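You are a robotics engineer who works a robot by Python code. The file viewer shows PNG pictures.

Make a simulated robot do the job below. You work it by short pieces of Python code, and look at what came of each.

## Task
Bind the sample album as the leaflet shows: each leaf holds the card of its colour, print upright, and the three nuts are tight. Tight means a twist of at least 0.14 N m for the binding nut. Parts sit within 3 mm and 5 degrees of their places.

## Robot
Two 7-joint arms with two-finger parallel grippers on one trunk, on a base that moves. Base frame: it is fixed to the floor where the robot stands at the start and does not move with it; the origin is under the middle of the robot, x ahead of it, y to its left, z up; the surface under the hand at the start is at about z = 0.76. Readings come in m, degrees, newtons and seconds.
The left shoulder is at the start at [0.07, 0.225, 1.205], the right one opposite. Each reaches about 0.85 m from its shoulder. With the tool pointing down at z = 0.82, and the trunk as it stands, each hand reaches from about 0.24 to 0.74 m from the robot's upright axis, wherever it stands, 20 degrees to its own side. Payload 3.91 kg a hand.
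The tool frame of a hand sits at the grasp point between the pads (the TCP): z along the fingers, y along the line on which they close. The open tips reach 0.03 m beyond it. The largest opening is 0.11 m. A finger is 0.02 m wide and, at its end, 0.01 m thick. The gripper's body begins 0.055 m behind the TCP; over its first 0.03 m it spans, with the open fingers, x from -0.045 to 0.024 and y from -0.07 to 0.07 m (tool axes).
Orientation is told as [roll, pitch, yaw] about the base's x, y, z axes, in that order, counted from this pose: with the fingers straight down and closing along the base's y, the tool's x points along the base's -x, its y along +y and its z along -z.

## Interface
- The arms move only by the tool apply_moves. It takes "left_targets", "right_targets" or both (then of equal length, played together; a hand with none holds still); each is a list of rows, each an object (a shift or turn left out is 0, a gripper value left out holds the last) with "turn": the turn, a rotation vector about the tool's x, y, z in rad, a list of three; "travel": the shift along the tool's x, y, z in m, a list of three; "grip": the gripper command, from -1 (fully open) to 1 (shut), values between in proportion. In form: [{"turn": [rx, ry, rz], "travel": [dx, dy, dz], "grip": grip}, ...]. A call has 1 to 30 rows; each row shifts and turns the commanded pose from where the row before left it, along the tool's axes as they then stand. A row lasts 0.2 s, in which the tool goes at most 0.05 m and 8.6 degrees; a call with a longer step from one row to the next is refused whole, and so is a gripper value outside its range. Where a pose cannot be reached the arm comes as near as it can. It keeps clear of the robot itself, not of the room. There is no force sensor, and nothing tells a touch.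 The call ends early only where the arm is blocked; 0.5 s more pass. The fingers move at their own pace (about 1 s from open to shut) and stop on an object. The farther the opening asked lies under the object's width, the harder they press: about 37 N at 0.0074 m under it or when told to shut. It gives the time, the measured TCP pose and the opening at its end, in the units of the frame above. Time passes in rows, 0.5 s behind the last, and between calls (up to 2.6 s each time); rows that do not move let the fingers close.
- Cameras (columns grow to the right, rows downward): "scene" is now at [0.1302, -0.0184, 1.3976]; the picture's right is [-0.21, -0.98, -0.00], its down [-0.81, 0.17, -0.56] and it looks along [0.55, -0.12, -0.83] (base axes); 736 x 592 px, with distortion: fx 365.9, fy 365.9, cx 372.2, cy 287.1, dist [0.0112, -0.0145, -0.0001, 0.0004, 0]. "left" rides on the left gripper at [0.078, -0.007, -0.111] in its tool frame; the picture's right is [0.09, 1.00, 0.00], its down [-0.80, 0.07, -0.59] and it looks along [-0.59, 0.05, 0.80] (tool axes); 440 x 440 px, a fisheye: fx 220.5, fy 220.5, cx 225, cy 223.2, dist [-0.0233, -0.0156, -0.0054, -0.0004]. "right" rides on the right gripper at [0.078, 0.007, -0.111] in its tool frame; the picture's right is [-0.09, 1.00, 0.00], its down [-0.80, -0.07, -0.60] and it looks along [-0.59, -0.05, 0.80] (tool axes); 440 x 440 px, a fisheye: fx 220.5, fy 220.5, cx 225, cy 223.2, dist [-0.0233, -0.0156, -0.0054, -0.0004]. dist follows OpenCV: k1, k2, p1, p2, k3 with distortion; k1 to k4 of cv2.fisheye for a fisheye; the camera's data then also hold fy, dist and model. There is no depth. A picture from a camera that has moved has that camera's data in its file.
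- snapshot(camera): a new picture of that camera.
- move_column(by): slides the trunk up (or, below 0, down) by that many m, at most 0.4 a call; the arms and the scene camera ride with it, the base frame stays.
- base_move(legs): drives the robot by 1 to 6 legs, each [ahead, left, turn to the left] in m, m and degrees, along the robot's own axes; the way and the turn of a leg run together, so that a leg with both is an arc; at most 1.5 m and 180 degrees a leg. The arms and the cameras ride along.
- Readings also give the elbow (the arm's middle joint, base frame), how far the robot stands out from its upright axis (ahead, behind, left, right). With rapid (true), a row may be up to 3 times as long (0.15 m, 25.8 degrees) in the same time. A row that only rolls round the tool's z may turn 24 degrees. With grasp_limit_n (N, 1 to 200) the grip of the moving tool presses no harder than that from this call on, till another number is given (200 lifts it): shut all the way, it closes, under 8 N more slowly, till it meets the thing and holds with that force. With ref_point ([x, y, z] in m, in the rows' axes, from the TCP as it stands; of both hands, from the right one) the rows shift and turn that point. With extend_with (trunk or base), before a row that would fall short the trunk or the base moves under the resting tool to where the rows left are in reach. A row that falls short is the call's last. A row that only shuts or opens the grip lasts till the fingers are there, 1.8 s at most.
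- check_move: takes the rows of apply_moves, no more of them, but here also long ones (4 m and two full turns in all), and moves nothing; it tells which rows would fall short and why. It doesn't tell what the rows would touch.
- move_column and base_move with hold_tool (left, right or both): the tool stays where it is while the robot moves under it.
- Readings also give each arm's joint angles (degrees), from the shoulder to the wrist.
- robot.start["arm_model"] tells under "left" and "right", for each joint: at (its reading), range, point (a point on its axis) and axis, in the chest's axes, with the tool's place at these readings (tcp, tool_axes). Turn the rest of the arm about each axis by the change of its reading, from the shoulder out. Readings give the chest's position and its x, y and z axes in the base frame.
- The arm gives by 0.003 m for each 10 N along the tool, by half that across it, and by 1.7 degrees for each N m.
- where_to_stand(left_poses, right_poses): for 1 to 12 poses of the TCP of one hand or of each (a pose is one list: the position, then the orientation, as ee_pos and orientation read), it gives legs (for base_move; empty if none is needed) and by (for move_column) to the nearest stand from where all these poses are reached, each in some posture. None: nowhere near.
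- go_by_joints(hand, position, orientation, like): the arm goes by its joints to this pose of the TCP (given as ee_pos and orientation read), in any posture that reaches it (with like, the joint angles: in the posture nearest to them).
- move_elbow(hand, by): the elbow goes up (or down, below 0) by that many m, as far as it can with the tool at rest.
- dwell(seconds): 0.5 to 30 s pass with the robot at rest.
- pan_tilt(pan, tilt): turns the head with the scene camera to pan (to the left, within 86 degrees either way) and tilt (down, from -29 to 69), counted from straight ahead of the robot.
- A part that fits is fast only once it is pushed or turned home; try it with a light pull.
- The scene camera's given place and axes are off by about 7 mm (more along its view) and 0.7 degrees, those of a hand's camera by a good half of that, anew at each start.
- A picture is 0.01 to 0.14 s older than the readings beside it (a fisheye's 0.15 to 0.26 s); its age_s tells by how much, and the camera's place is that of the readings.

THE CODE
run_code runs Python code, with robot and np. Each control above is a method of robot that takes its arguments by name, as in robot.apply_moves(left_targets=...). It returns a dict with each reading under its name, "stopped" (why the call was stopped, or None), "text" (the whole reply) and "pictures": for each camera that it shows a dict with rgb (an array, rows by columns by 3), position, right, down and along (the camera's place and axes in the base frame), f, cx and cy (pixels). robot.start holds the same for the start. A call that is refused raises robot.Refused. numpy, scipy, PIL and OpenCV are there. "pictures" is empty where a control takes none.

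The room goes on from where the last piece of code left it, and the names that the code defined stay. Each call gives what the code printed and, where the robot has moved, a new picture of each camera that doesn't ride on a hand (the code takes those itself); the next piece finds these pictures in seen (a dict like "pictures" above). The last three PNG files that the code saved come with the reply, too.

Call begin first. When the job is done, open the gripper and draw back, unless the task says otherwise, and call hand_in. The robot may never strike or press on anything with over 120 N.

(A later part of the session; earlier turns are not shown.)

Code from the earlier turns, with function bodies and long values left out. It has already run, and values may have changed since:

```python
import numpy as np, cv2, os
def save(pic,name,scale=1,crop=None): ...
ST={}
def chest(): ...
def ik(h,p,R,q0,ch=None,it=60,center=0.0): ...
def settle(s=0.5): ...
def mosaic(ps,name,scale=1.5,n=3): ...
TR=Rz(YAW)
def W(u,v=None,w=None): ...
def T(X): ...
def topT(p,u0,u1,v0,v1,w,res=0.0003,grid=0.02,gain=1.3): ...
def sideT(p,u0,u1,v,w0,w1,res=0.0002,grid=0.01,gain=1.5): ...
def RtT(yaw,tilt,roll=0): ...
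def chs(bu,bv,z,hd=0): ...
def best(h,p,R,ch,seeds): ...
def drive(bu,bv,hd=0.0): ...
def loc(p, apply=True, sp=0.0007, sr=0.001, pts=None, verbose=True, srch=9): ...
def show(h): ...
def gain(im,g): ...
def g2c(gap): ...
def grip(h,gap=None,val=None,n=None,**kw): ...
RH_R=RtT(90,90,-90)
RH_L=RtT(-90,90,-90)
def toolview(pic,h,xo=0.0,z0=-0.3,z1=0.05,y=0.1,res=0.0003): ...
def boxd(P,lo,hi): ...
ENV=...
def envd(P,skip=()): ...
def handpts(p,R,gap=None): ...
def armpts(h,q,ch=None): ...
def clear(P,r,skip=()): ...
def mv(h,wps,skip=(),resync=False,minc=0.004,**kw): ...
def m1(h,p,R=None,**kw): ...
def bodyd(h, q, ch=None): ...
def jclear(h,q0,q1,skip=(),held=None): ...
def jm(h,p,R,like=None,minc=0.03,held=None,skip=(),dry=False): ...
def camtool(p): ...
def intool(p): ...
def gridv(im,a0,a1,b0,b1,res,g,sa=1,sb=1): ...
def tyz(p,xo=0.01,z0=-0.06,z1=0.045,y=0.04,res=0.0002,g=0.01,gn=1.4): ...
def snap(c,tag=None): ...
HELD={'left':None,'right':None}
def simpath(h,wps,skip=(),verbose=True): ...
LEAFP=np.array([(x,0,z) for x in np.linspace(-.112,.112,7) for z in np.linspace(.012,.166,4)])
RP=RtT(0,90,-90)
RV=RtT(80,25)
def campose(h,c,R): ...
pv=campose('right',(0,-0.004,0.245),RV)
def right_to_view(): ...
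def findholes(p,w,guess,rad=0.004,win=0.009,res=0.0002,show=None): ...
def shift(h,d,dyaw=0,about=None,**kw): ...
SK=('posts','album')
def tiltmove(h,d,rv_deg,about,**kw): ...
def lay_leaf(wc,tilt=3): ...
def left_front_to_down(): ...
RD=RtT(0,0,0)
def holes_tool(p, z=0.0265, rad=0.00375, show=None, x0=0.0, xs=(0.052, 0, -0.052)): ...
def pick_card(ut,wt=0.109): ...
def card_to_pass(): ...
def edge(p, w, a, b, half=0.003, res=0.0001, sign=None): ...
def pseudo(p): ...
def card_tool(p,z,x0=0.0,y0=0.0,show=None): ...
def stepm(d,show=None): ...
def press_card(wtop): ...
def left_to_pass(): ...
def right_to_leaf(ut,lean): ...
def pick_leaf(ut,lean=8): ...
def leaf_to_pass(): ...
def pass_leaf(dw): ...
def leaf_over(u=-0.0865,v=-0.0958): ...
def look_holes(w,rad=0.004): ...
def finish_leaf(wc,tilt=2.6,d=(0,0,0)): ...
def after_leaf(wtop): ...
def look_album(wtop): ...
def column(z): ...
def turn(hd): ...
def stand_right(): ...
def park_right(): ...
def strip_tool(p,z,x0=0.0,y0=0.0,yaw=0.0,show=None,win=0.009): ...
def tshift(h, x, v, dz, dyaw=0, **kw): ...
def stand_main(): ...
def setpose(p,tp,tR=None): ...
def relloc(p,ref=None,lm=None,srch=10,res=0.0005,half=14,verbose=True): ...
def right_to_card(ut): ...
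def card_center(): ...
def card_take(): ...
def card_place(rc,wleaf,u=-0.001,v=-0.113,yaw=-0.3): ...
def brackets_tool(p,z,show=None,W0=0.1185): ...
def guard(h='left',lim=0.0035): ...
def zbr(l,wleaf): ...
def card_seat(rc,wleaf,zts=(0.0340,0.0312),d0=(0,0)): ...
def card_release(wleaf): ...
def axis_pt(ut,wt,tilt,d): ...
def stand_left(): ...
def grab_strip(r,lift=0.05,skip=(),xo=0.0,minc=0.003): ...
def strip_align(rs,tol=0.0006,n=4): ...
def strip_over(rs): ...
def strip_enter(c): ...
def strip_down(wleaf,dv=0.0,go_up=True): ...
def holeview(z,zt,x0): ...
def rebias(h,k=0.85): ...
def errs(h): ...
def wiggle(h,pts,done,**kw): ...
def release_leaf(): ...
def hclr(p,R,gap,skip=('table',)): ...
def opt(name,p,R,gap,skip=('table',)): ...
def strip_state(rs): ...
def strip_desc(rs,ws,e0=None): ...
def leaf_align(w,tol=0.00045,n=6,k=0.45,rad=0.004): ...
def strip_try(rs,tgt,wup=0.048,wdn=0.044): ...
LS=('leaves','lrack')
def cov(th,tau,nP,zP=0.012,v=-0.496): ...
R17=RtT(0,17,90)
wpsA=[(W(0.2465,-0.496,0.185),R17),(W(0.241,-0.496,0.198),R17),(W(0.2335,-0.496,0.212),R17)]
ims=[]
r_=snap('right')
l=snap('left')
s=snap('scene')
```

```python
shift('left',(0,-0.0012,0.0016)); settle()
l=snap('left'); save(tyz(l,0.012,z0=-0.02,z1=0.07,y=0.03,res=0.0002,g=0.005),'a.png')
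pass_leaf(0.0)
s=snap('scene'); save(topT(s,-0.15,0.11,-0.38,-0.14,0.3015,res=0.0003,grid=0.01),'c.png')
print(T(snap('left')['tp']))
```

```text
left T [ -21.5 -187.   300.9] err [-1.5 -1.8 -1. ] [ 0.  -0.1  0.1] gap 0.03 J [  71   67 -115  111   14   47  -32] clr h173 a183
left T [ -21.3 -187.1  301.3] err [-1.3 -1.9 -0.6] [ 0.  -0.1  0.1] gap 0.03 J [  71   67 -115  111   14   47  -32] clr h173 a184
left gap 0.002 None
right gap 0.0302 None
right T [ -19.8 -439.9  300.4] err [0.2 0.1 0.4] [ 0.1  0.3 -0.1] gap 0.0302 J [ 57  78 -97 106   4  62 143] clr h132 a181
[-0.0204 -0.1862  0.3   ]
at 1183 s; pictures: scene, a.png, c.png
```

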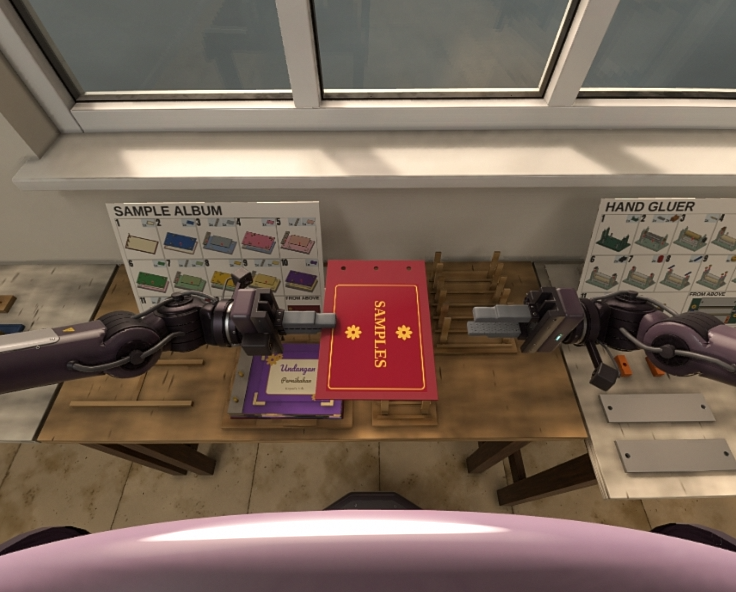

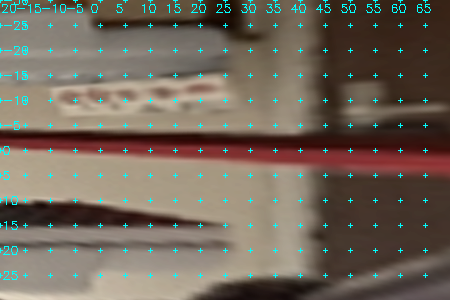

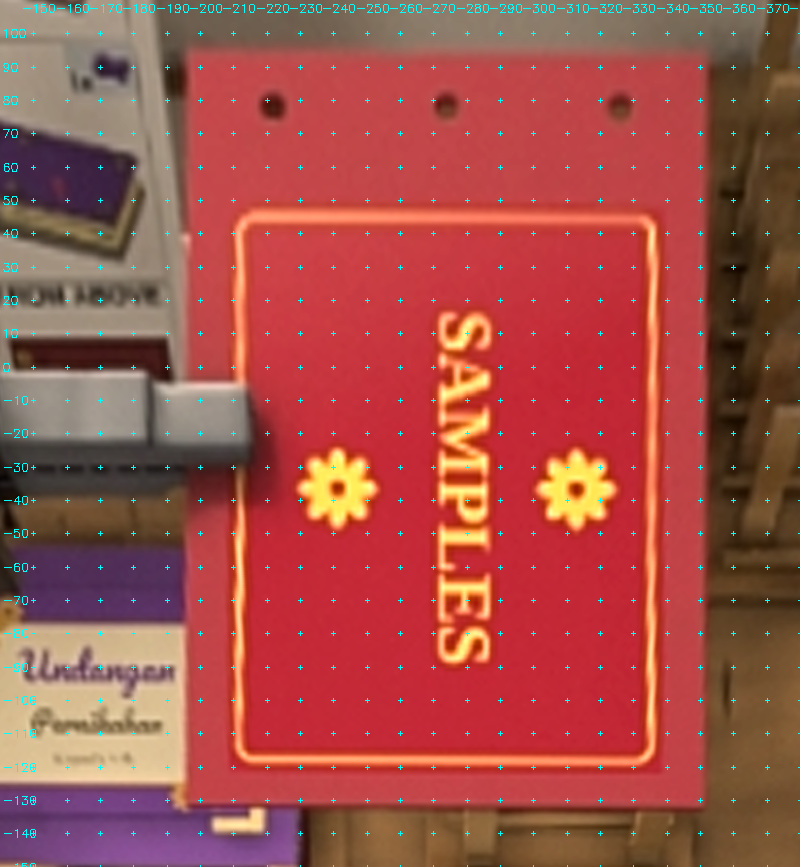

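```python
u_,v_=-0.087,-0.098
mv('left',[(W(-0.06,-0.11,0.20),RtT(-55,90,-90)),(W(u_,v_,0.13),RtT(-20,90,-90)),(W(u_,v_,0.10),RP)],step=0.018,dstep=4.5,minc=0.008)
rebias('left')
m1('left',(u_,v_,0.068),RP,step=0.01,skip=SK)
grip('right',0.11,n=1); right_to_view(); m1('right',pv,RV,step=0.02); settle()
c,yaw=look_holes(0.069); mosaic([snap('left')['rgb'][:260,90:350]],'c.png',3,1)
```

```text
left T [ -89.2 -101.2   99.6] err [-2.2 -3.2 -0.4] [ 0.2  0.4 -0.2] gap 0.002 J [ -9  33 -78  86  84   8 -53] clr h15 a137
rebias left [-1.3 -2.9  0.4]
left T [-86.9 -97.7  68.6] err [0.1 0.3 0.6] [ 0.  -0.2  0.2] gap 0.002 J [-14  27 -69  77  79  15 -49] clr h29 a121
right gap 0.11 None
right T [ -19.2 -399.2  312.3] err [0.8 0.8 2.3] [0.1 0.  0. ] gap 0.11 J [  76   73 -120  110   14   55  -31] clr h126 a189
right T [ -20.7 -118.3  223.2] err [-0.7  1.7  3.2] [ 0.1  0.1 -0.3] gap 0.11 J [  94    7 -115  102  -36   -7  -78] clr h130 a225
right T [-17.  -28.5 111.6] err [-0.4 -0.3  3.5] [ 0.2  0.1 -0.1] gap 0.11 J [  75  -15 -116   66  -39   -6  -89] clr h25 a173
loc right 11 d mm [-0.4  0.1 -0.1] deg [ 0.01  0.01 -0.01] px 0.15
holes [[53.9, 2.1], [1.6, 2.0], [-50.6, 2.0]] c [1.61 2.05] yaw 0.07
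at 1204 s; pictures: scene, a.png, b.png, c.png
```

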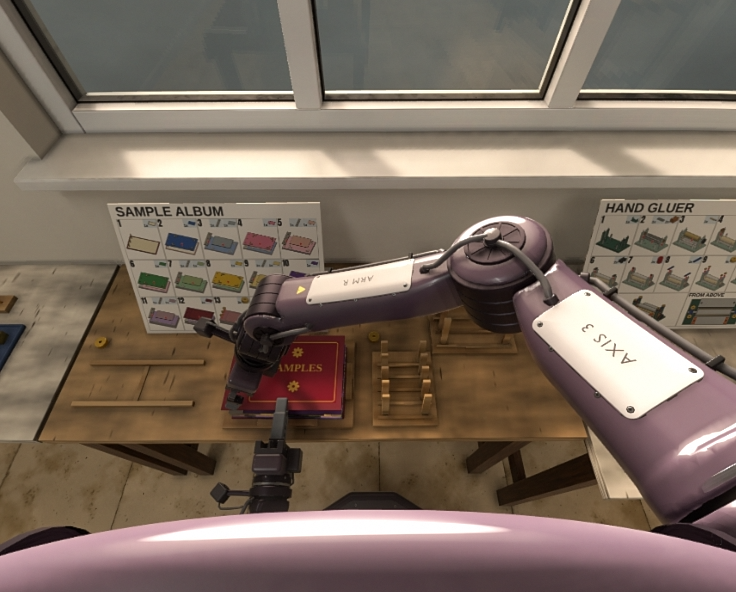

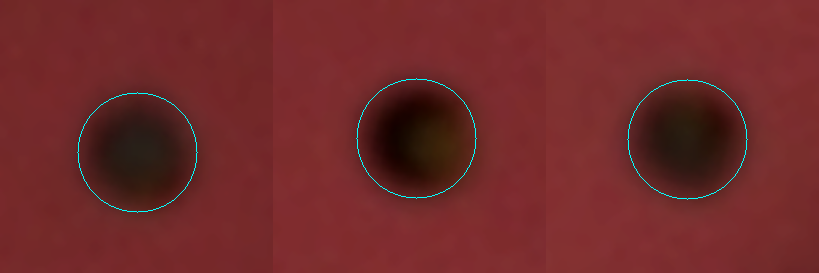

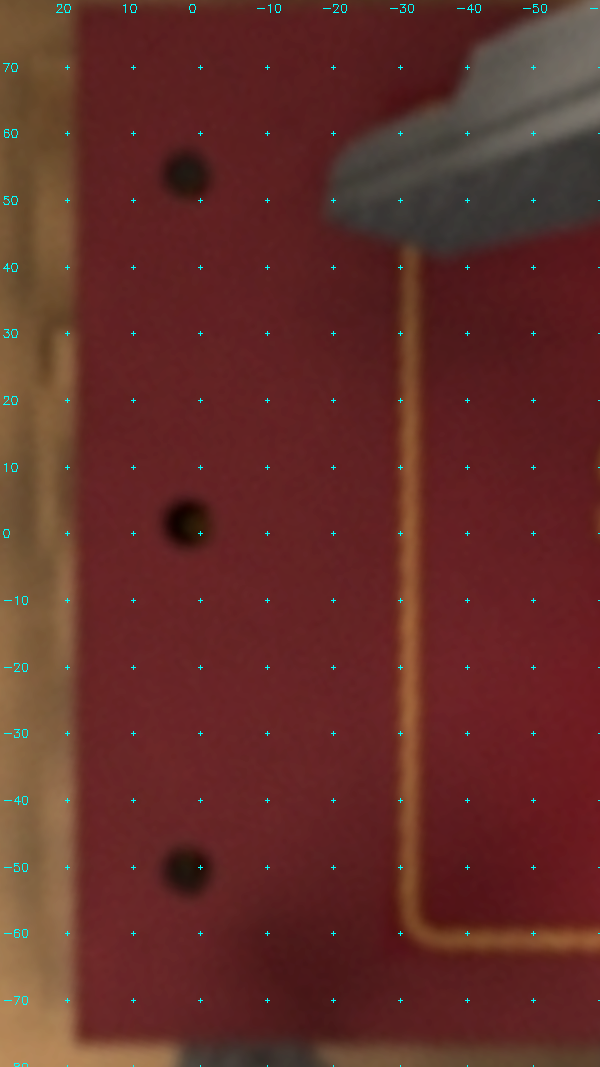

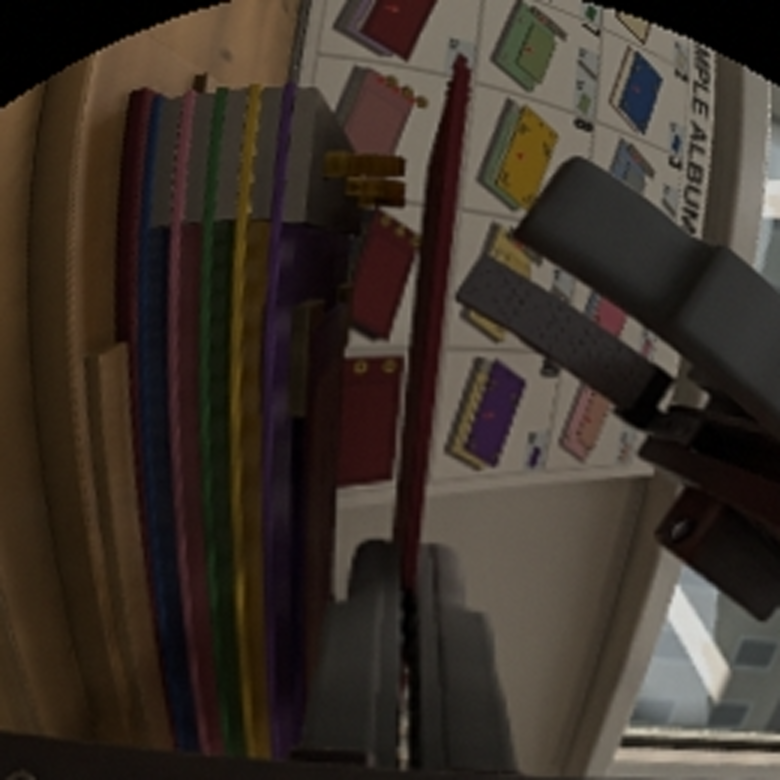

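```python
shift('left',(-0.0012,-0.0014,-0.0045),step=0.002,skip=SK)
c,yaw=leaf_align(0.0652)
```

```text
left T [-88.  -98.5  65.2] err [0.2 0.9 1.7] [0.1 0.  0.1] gap 0.002 J [-17  25 -64  77  75  20 -51] clr h29 a121
loc right 11 d mm [-0.5  0.1  0. ] deg [ 0.01  0.01 -0.  ] px 0.18
  holes c [-0.26 -1.03] yaw -0.12 span 104.33
left T [-88.5 -98.8  63.2] err [-0.4  0.1 -0.3] [-0.1 -0.2  0. ] gap 0.002 J [-18  25 -62  77  74  21 -51] clr h29 a121
loc right 11 d mm [-0.5  0.1 -0.1] deg [ 0.01  0.01 -0.  ] px 0.17
  holes c [-0.53 -0.17] yaw -0.07 span 103.85
left T [-86.6 -98.2  62.1] err [ 1.3  0.7 -1.4] [ 0.  -0.2  0.1] gap 0.002 J [-19  24 -60  77  72  22 -52] clr h29 a119
loc right 11 d mm [-0.4  0.1 -0. ] deg [ 0.    0.01 -0.  ] px 0.17
  holes c [ 0.54 -0.25] yaw -0.23 span 103.74
left T [-86.5 -98.   62.2] err [ 1.3  1.  -1.3] [ 0.  -0.2 -0. ] gap 0.002 J [-20  24 -59  78  72  22 -52] clr h29 a120
loc right 11 d mm [-0.5  0.1 -0. ] deg [ 0.01  0.01 -0.  ] px 0.19
  holes c [ 0.5  -0.28] yaw -0.13 span 103.73
left T [-86.6 -98.3  62.2] err [ 1.5  0.5 -1.3] [ 0.  -0.2 -0. ] gap 0.002 J [-20  24 -59  78  72  22 -52] clr h29 a120
loc right 11 d mm [-0.5  0.1 -0.1] deg [0.   0.01 0.  ] px 0.18
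  holes c [ 0.56 -0.26] yaw -0.08 span 103.64
left T [-86.6 -98.2  62.2] err [ 1.8  0.5 -1.3] [ 0.  -0.2 -0. ] gap 0.002 J [-20  24 -59  78  72  22 -52] clr h29 a120
loc right 11 d mm [-0.5  0.1 -0.1] deg [0.   0.01 0.  ] px 0.18
  holes c [ 0.53 -0.22] yaw -0.13 span 103.66
left T [-86.6 -98.2  62.1] err [ 2.   0.4 -1.4] [ 0.  -0.2 -0. ] gap 0.002 J [-20  24 -59  78  72  22 -52] clr h29 a120
at 1211 s; pictures: scene, a.png, b.png
```

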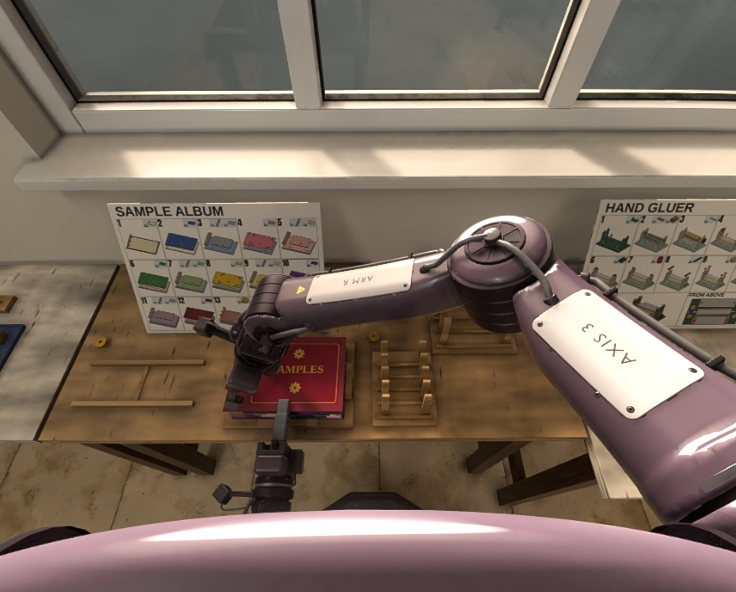

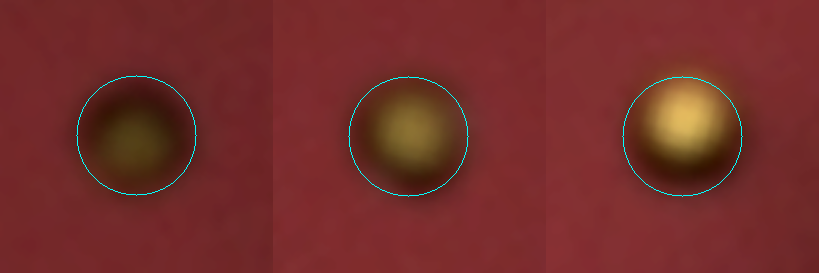

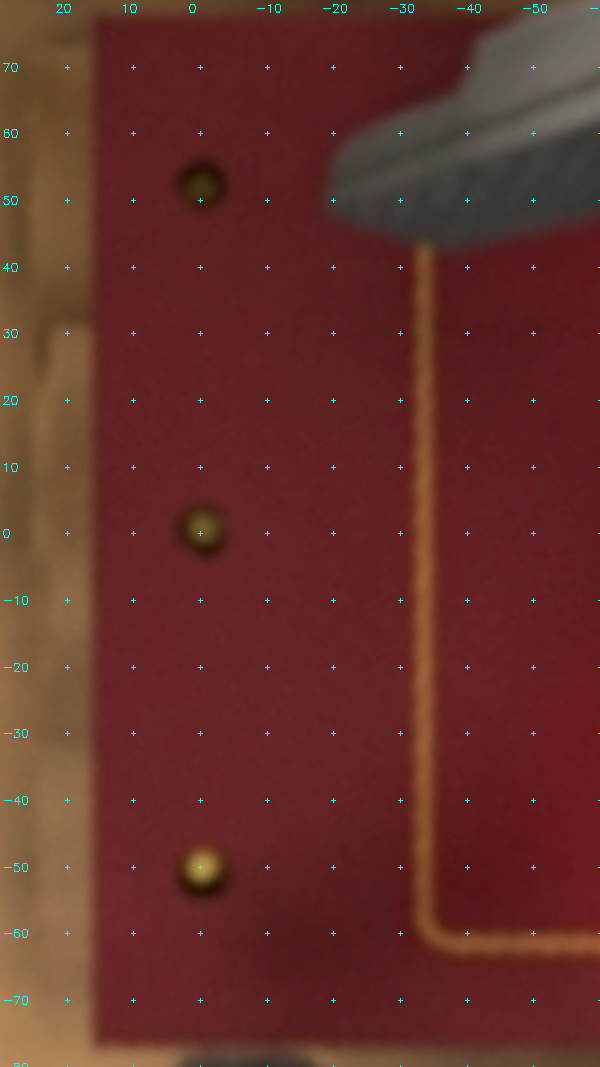

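```python
shift('left',(0.0004,0,-0.004),step=0.002,skip=SK); guard()
shift('left',(0,0,-0.003),step=0.002,skip=SK); settle(); guard()
c,yaw=look_holes(0.058); mosaic([snap('left')['rgb'][:260,90:350]],'c.png',3,1); print(errs('left'))
```

```text
left T [-88.  -97.5  58. ] err [ 0.2  1.1 -1.5] [ 0.  -0.2 -0.1] gap 0.002 J [-19  24 -59  76  72  23 -52] clr h29 a119
left T [-88.  -97.1  55.5] err [ 0.2  1.5 -1. ] [ 0.  -0.2 -0. ] gap 0.002 J [-19  23 -58  75  71  23 -51] clr h29 a118
loc right 11 d mm [-0.5  0.1 -0. ] deg [0.   0.01 0.  ] px 0.18
holes [[52.0, 0.7], [-0.4, -0.0], [-51.3, 0.9]] c [0.11 0.53] yaw -0.07
(array([ 0.1002,  1.5824, -1.1   ]), array([ 0.0002, -0.1   , -0.0191]))
at 1213 s; pictures: scene, a.png, b.png, c.png
```

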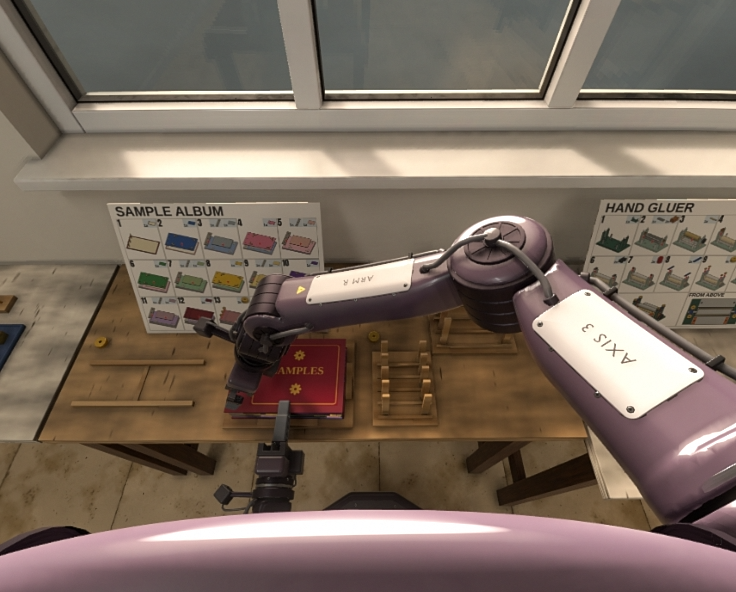

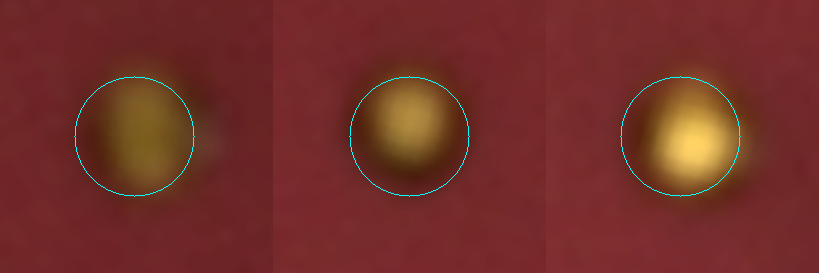

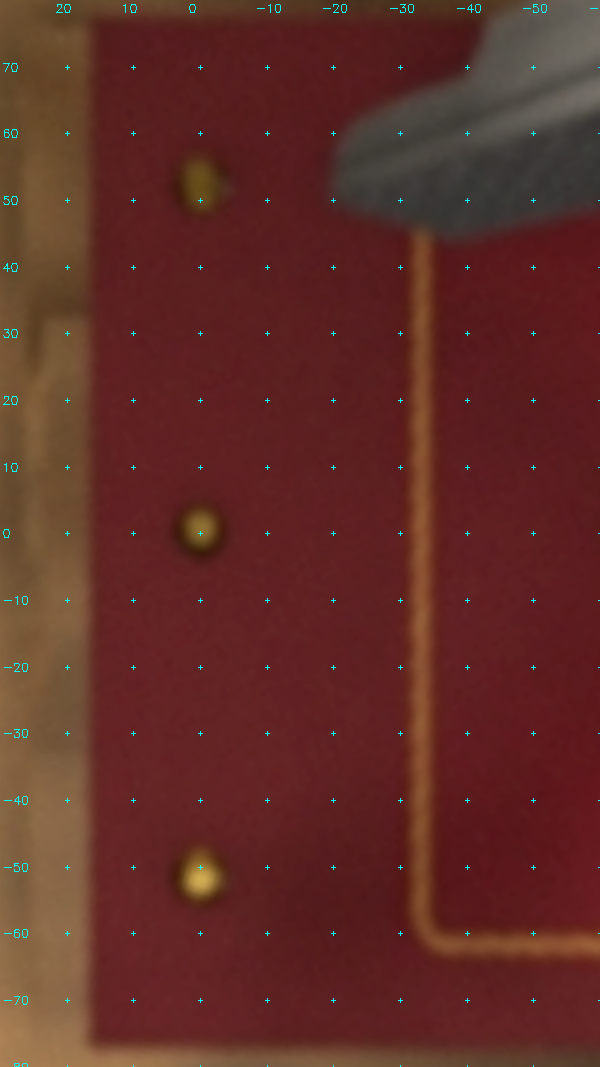

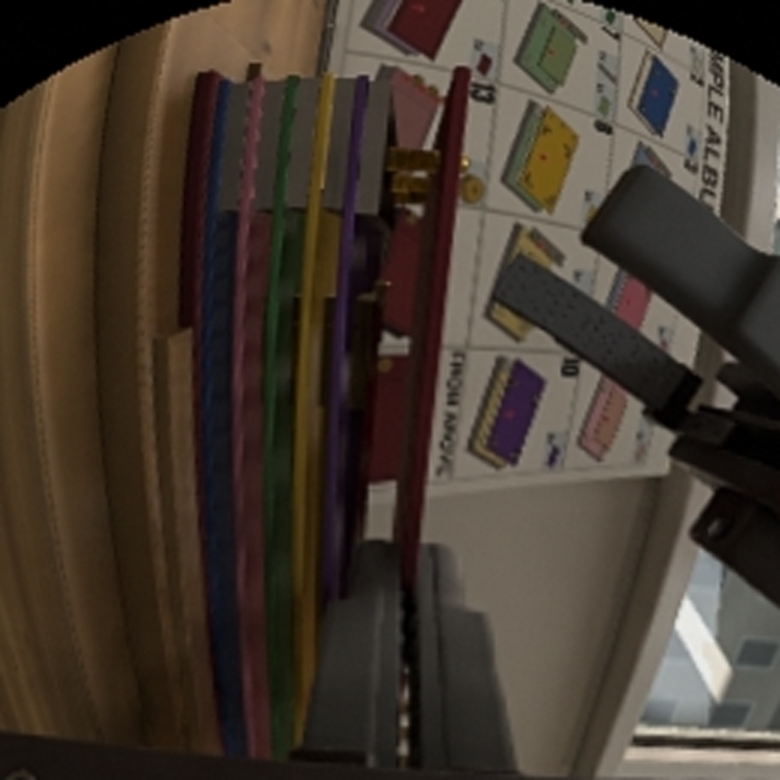

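```python
shift('left',(0,-0.0003,0),skip=SK)
lay_leaf(0.0498,2.6); settle(); guard('left',0.0045); print(errs('left'))
r_=snap('right'); loc(r_); save(topT(r_,-0.09,0.09,-0.06,0.03,0.0505,res=0.00017,grid=0.01),'b.png')
mosaic([snap('left')['rgb'][:260,90:350]],'a.png',3,1)
```

```text
left T [-88.2 -97.   55.4] err [ 0.   1.9 -1.1] [ 0.  -0.1 -0. ] gap 0.002 J [-19  23 -58  75  71  23 -51] clr h29 a118
left T [-87.7 -99.   51.9] err [ 0.3 -0.1 -1.9] [-0.1 -0.3  0.1] gap 0.002 J [-20  24 -59  77  70  21 -52] clr h32 a119
(array([ 0.3223, -0.0573, -1.899 ]), array([-0.1054, -0.3003,  0.0813]))
loc right 11 d mm [-0.5  0.1 -0. ] deg [0.   0.01 0.  ] px 0.19
at 1215 s; pictures: scene, b.png, a.png
```

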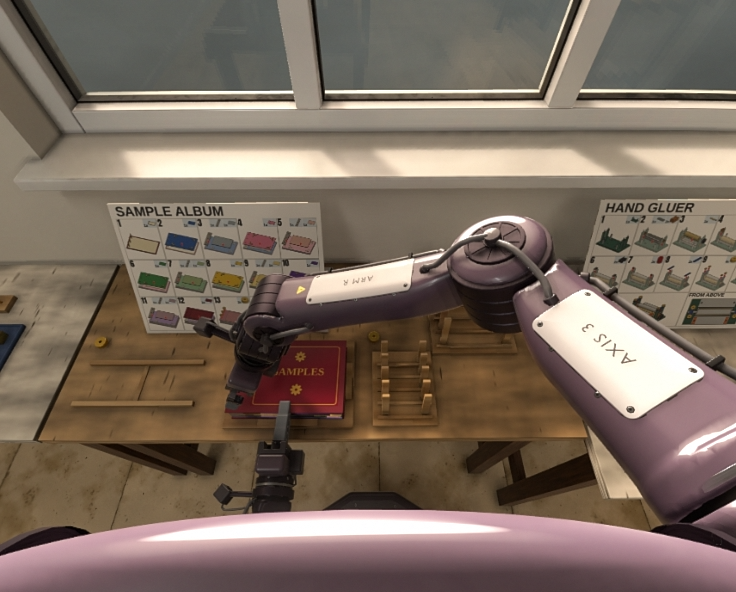

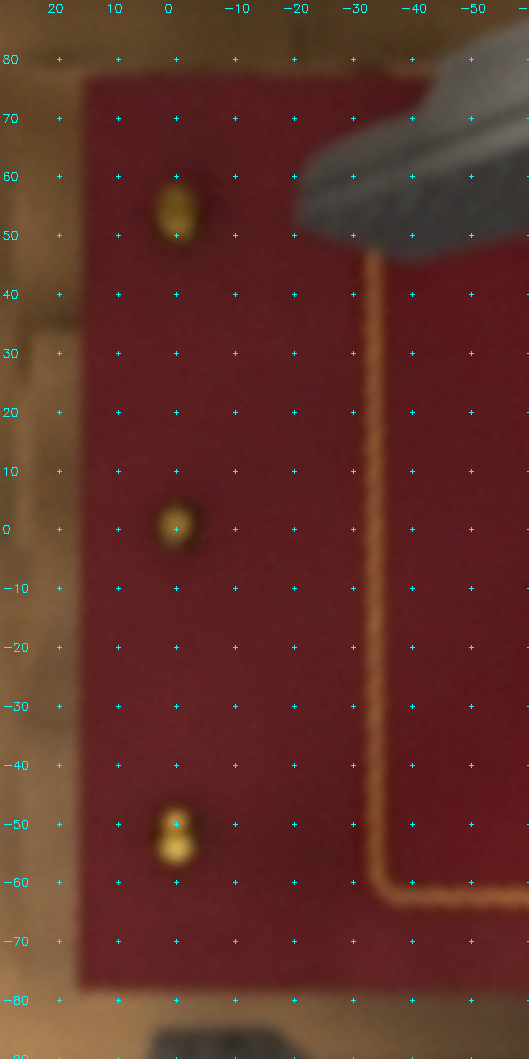

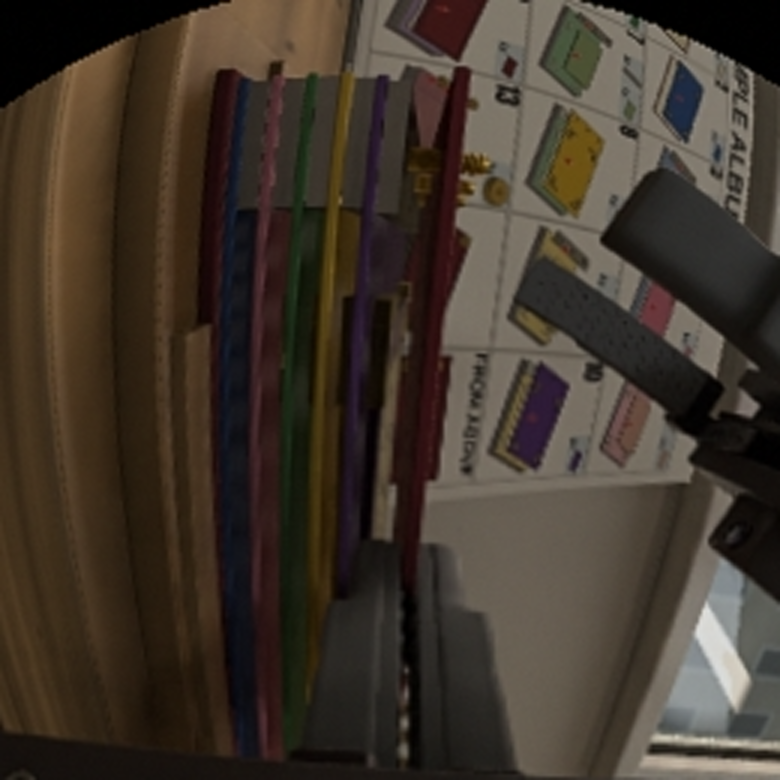

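```python
l0=snap('left'); grip('left',0.007,n=2); HELD['left']=None
shift('left',(-0.032,0,0.0),step=0.008,skip=SK); settle()
l2=snap('left'); mosaic([l0['rgb'][:260,90:350],l2['rgb'][:260,90:350]],'a.png',3,2)
r_=snap('right'); loc(r_); save(topT(r_,-0.09,0.09,-0.06,0.03,0.046,res=0.00017,grid=0.01),'b.png')
```

```text
left gap 0.0078 None
left T [-120.   -99.4   53.1] err [ 0.  -0.5 -0.7] [-0.2 -0.5 -0.1] gap 0.0084 J [-25  23 -55  78  69  26 -54] clr h36 a149
loc right 11 d mm [-0.2  0.1 -0.1] deg [ 0.    0.01 -0.  ] px 0.18
at 1218 s; pictures: scene, a.png, b.png
```

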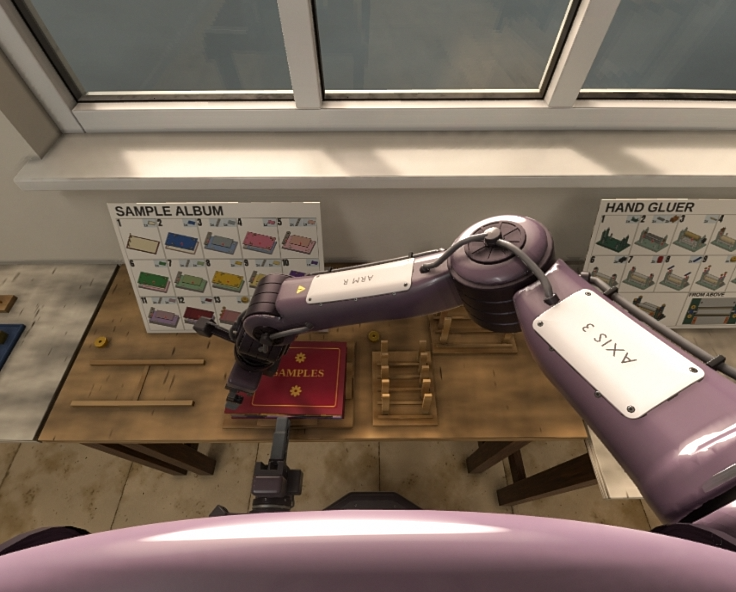

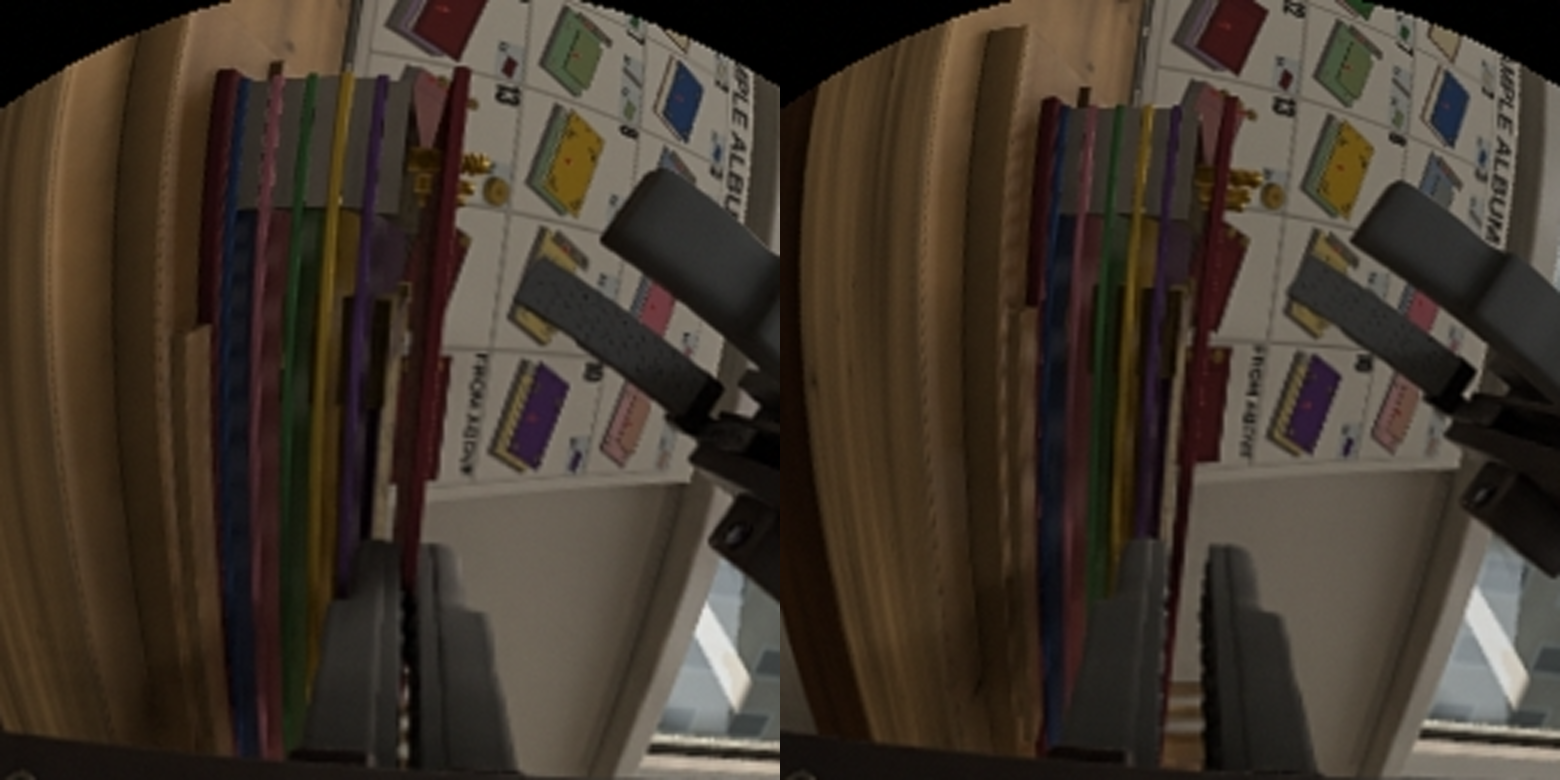

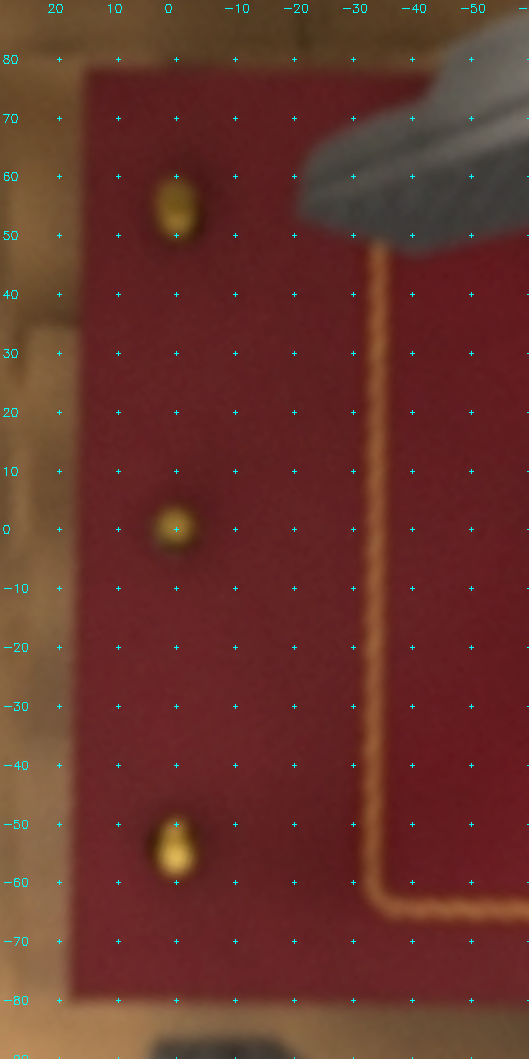

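```python
def cover_state(show=None):
    r_=snap('right'); loc(r_); w=0.046
    a=edge(r_,w,(0.070,0.0165),(0.045,0.0165),0.004); b=edge(r_,w,(-0.070,0.0165),(-0.045,0.0165),0.004)
    f_=edge(r_,w,(0.078,0.012),(0.078,-0.012),0.004); n_=edge(r_,w,(-0.078,0.012),(-0.078,-0.012),0.004)
    yaw=np.degrees(np.arctan2(a[1]-b[1],a[0]-b[0]))
    print('  cover left edge %.2f %.2f yaw %.2f far %.2f near %.2f'%(a[1]*1e3,b[1]*1e3,yaw,f_[0]*1e3,n_[0]*1e3))
    if show: save(topT(r_,-0.09,0.09,-0.06,0.03,0.046,res=0.00017,grid=0.01),show)
    return yaw,n_[0]
print(T(snap('right')['position'])); cover_state()
grip('left',val=1,n=1)
m1('left',(-0.120,-0.15,0.049),RP,step=0.015,skip=SK); rebias('left')
m1('left',(-0.1125,-0.15,0.049),RP,step=0.003,skip=SK)
for i in range(7):
    settle(); yw,ne=cover_state('b.png')
    if yw>-0.2: break
    shift('left',(0.0007,0,0),step=0.001,skip=SK); guard('left',0.003)
mosaic([snap('left')['rgb'][:260,90:350]],'a.png',3,1)
```

```text
[ 0.0001 -0.0047  0.2489]
loc right 11 d mm [-0.1  0.1 -0.1] deg [ 0.01  0.01 -0.  ] px 0.19
  cover left edge 16.22 18.03 yaw -0.90 far 78.62 near -80.26
left gap 0.0 None
left T [-119.5 -150.1   49.8] err [ 0.5 -0.1  0.8] [ 0.2 -0.3  0.2] gap 0.0 J [-23  14 -56  71  71  30 -56] clr h36 a146
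rebias left [0.2 0.  0.8]
left T [-113.3 -150.7   47.9] err [-0.8 -0.7 -1.1] [ 0.2 -0.2  0.1] gap 0.0 J [-22  14 -56  71  70  30 -56] clr h35 a140
loc right 11 d mm [-0.6  0.1  0. ] deg [0.   0.02 0.01] px 0.15
  cover left edge 16.25 18.06 yaw -0.90 far 78.94 near -80.30
left T [-113.3 -150.9   47.5] err [-1.5 -0.9 -1.5] [ 0.2 -0.2  0.2] gap 0.0 J [-22  14 -56  71  70  30 -56] clr h35 a139
loc right 11 d mm [-0.5  0.1 -0. ] deg [ 0.01  0.01 -0.  ] px 0.2
  cover left edge 16.26 18.04 yaw -0.89 far 78.99 near -80.24
left T [-111.6 -150.    47.6] err [-0.5  0.  -1.4] [ 0.2 -0.2  0.2] gap 0.0 J [-22  14 -56  71  70  30 -56] clr h35 a139
loc right 11 d mm [-0.5  0.2  0. ] deg [0.01 0.02 0.  ] px 0.2
  cover left edge 16.22 18.06 yaw -0.92 far 78.93 near -80.27
left T [-109.1 -151.4   48.1] err [ 1.3 -1.4 -0.9] [-0.5 -0.2  0.1] gap 0.0 J [-22  14 -56  71  70  30 -56] clr h35 a138
loc right 11 d mm [-0.5  0.1 -0.1] deg [0.   0.01 0.  ] px 0.16
  cover left edge 16.76 17.93 yaw -0.58 far 79.43 near -80.06
left T [-109.2 -151.3   48. ] err [ 0.5 -1.3 -1. ] [-0.6 -0.   0.1] gap 0.0 J [-22  14 -56  71  70  30 -56] clr h35 a138
loc right 11 d mm [-0.5  0.1 -0. ] deg [0.   0.01 0.  ] px 0.17
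  cover left edge 16.83 17.93 yaw -0.55 far 79.52 near -80.04
left T [-109.  -150.5   47. ] err [-0.  -0.5 -2. ] [-0.6 -0.   0.1] gap 0.0 J [-22  14 -56  71  70  30 -56] clr h35 a137
loc right 11 d mm [-0.5  0.1 -0. ] deg [ 0.    0.01 -0.  ] px 0.16
  cover left edge 17.69 17.91 yaw -0.11 far 79.71 near -79.90
at 1227 s; pictures: scene, b.png, a.png
```

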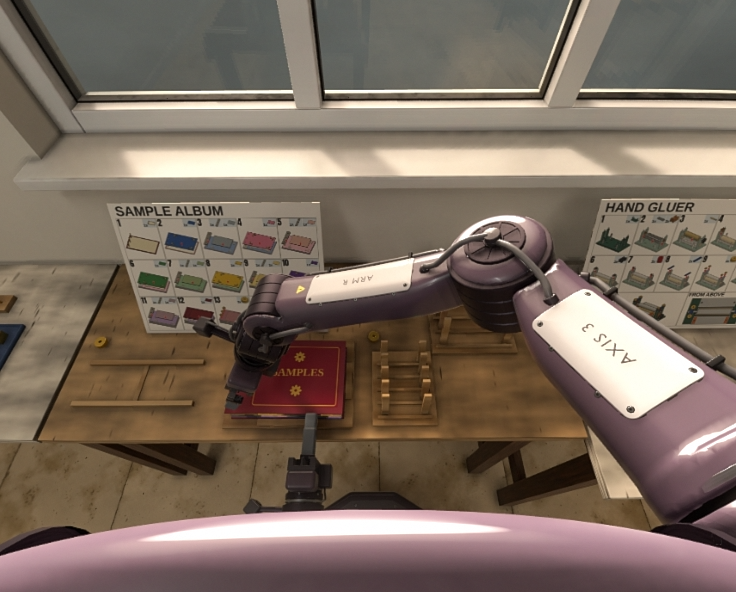

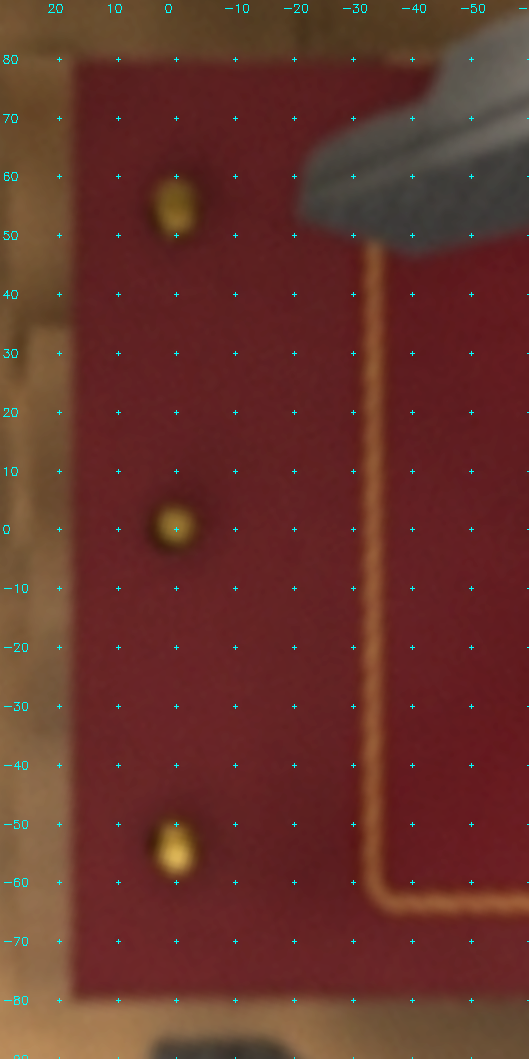

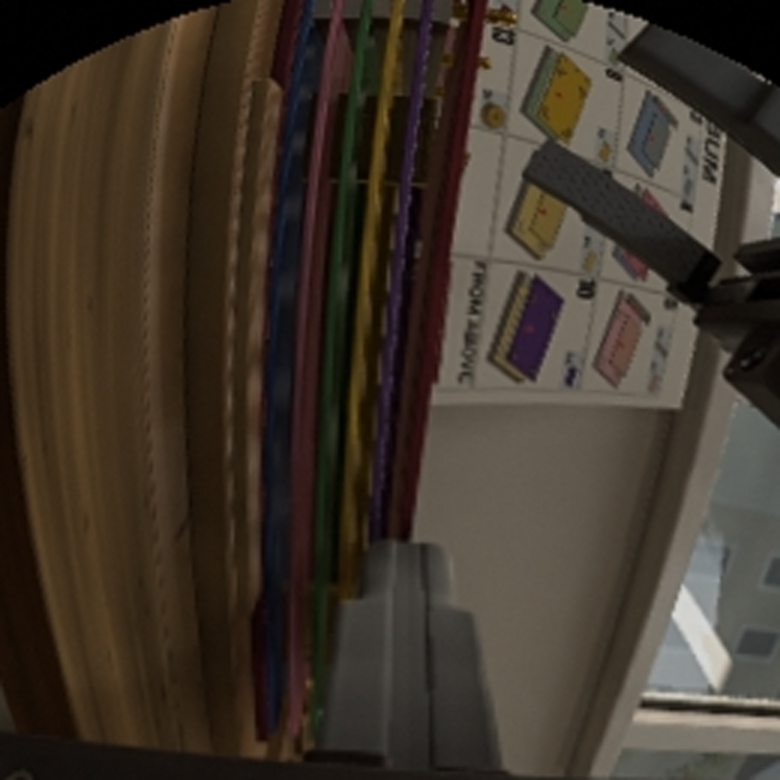

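```python
m1('left',(-0.125,-0.15,0.05),RP,step=0.008,skip=SK)
m1('left',(-0.125,-0.085,0.052),RP,step=0.02,skip=SK)
print(np.round(RV.T@TR,2), np.round(RD.T@TR,2))
q0=np.array(ST['right_joint angles'])
for hd in (0,20,45,90):
    q,e,mg=ik('right',W(0,0.031,0.074),RtT(hd,0,0),q0,chest(),center=0.1,it=60); print(hd,round(e,4),round(mg),np.round(q).astype(int),clear(*armpts('right',q,chest())))
mosaic([snap('left')['rgb'][:260,90:350]],'a.png',3,1)
```

```text
left T [-124.6 -148.8   48.5] err [ 0.4  1.2 -1.5] [-0.4 -0.1  0. ] gap 0.0 J [-24  14 -56  71  71  31 -55] clr h38 a152
left T [-123.3  -85.    49.1] err [ 1.7  0.  -2.9] [-0.5 -0.1  0. ] gap 0.0 J [-26  22 -53  75  70  30 -50] clr h38 a151
[[ 0.16  0.89  0.42]
 [ 0.98 -0.17  0.  ]
 [ 0.07  0.42 -0.91]] [[ 1. -0.  0.]
 [ 0. -1.  0.]
 [ 0.  0. -1.]]
0 0.0957 1 [  20  -22  -48   56  -21  -82 -105] (np.float64(0.1351227272603246), 'cards')
20 0.1325 8 [ 41 -15 -71  49 -62 -53 -70] (np.float64(0.13877570739525769), 'cards')
45 0.1276 8 [ 39 -15 -68  50 -63 -55 -97] (np.float64(0.14255811284337155), 'cards')
90 0.1112 4 [  28  -15  -60   59  -40  -67 -168] (np.float64(0.13355296549830614), 'cards')
at 1229 s; pictures: scene, a.png
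```

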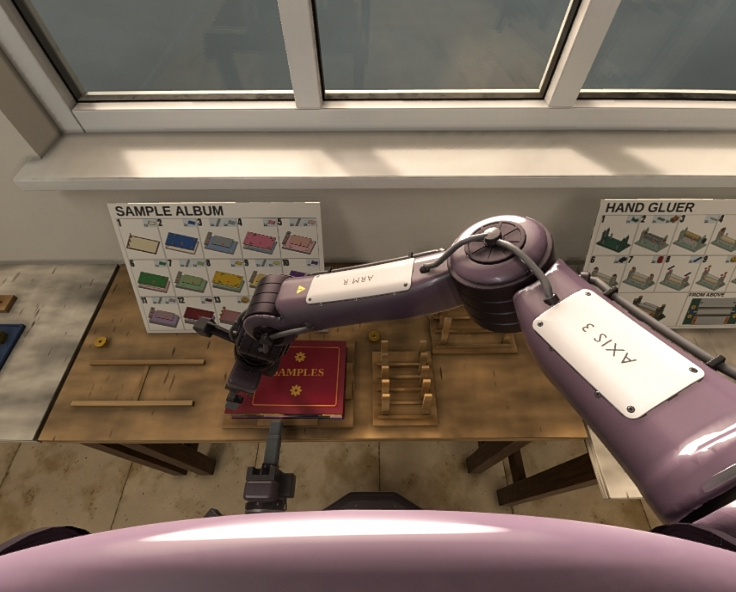

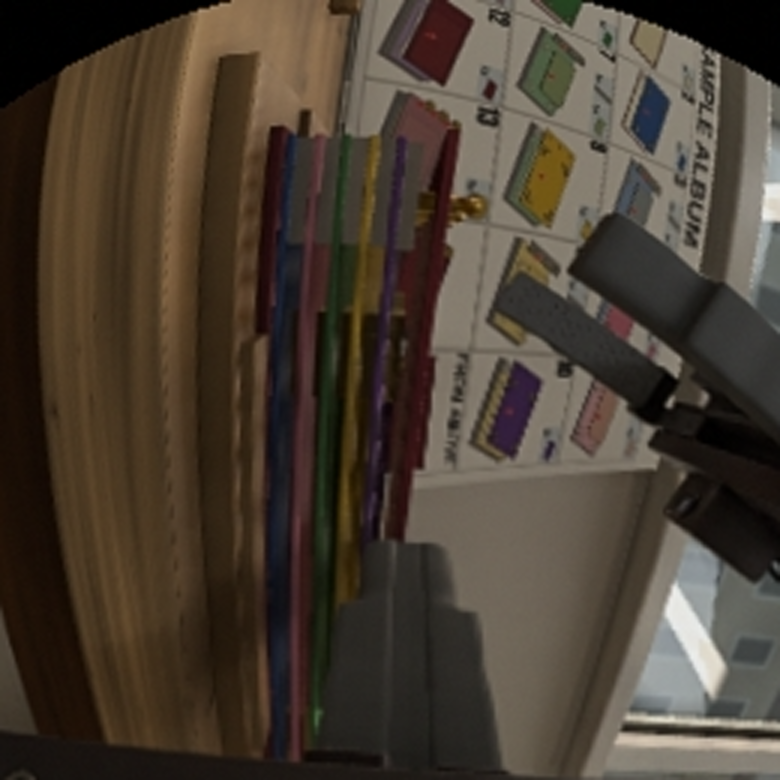

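```python
after_leaf(0.048)
grip('left',val=1,n=1)
m1('left',(0.0,0.034,0.11),RD,step=0.02,skip=SK); rebias('left')
m1('left',(0.0,0.034,0.0735),RD,step=0.008,skip=SK); settle()
l=snap('left'); q=relloc(l); save(l,'a.png',2); save(topT(q,-0.09,0.09,-0.04,0.05,0.0505,res=0.00017,grid=0.01),'c.png')
```

```text
right T [ -29.6 -381.2  269.5] err [ 0.4 -1.2 -0.5] [ 0.4 -0.1 -0.2] gap 0.11 J [ 101   41 -108  128  -72  -10  -24] clr h42 a291
left T [-133.9  -85.3  171. ] err [ 1.1 -0.3 -1. ] [-0.4 -0.3  0.1] gap 0.0 J [-37  37 -54 110  69  23 -67] clr h57 a216
left gap 0.1101 None
left T [-30.6 -79.7 188.7] err [-0.6  0.3 -1.3] [-0.3 -0.3  0.1] gap 0.1101 J [ 19  68 -42 127 -57 -25 -52] clr h82 a245
left T [ -13.2 -100.7  112.8] err [-3.2 -0.7 -2.2] [-0.2 -0.   0.1] gap 0.1101 J [ 28  44 -55 110 -75 -54 -44] clr h41 a186
loc: few 2
left gap 0.0002 None
left T [ -0.6  33.1 107.5] err [-0.6 -0.9 -2.5] [-0.3 -0.1  0. ] gap 0.0002 J [ 40  59 -61  98 -76 -25 -61] clr h80 a184
rebias left [-0.3 -0.2 -1.6]
left T [-2.  36.3 72.1] err [-2.   2.3 -1.4] [-0.1 -0.   0. ] gap 0.0002 J [ 38  57 -63  93 -70 -27 -66] clr h44 a148
relloc n 16 TCP [-2.55 35.2  71.22] was [-1.4 36.1 72.3] rot [-0.15 -0.01  0.29] px 0.28
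at 1248 s; pictures: scene, b.png, a.png, c.png
```

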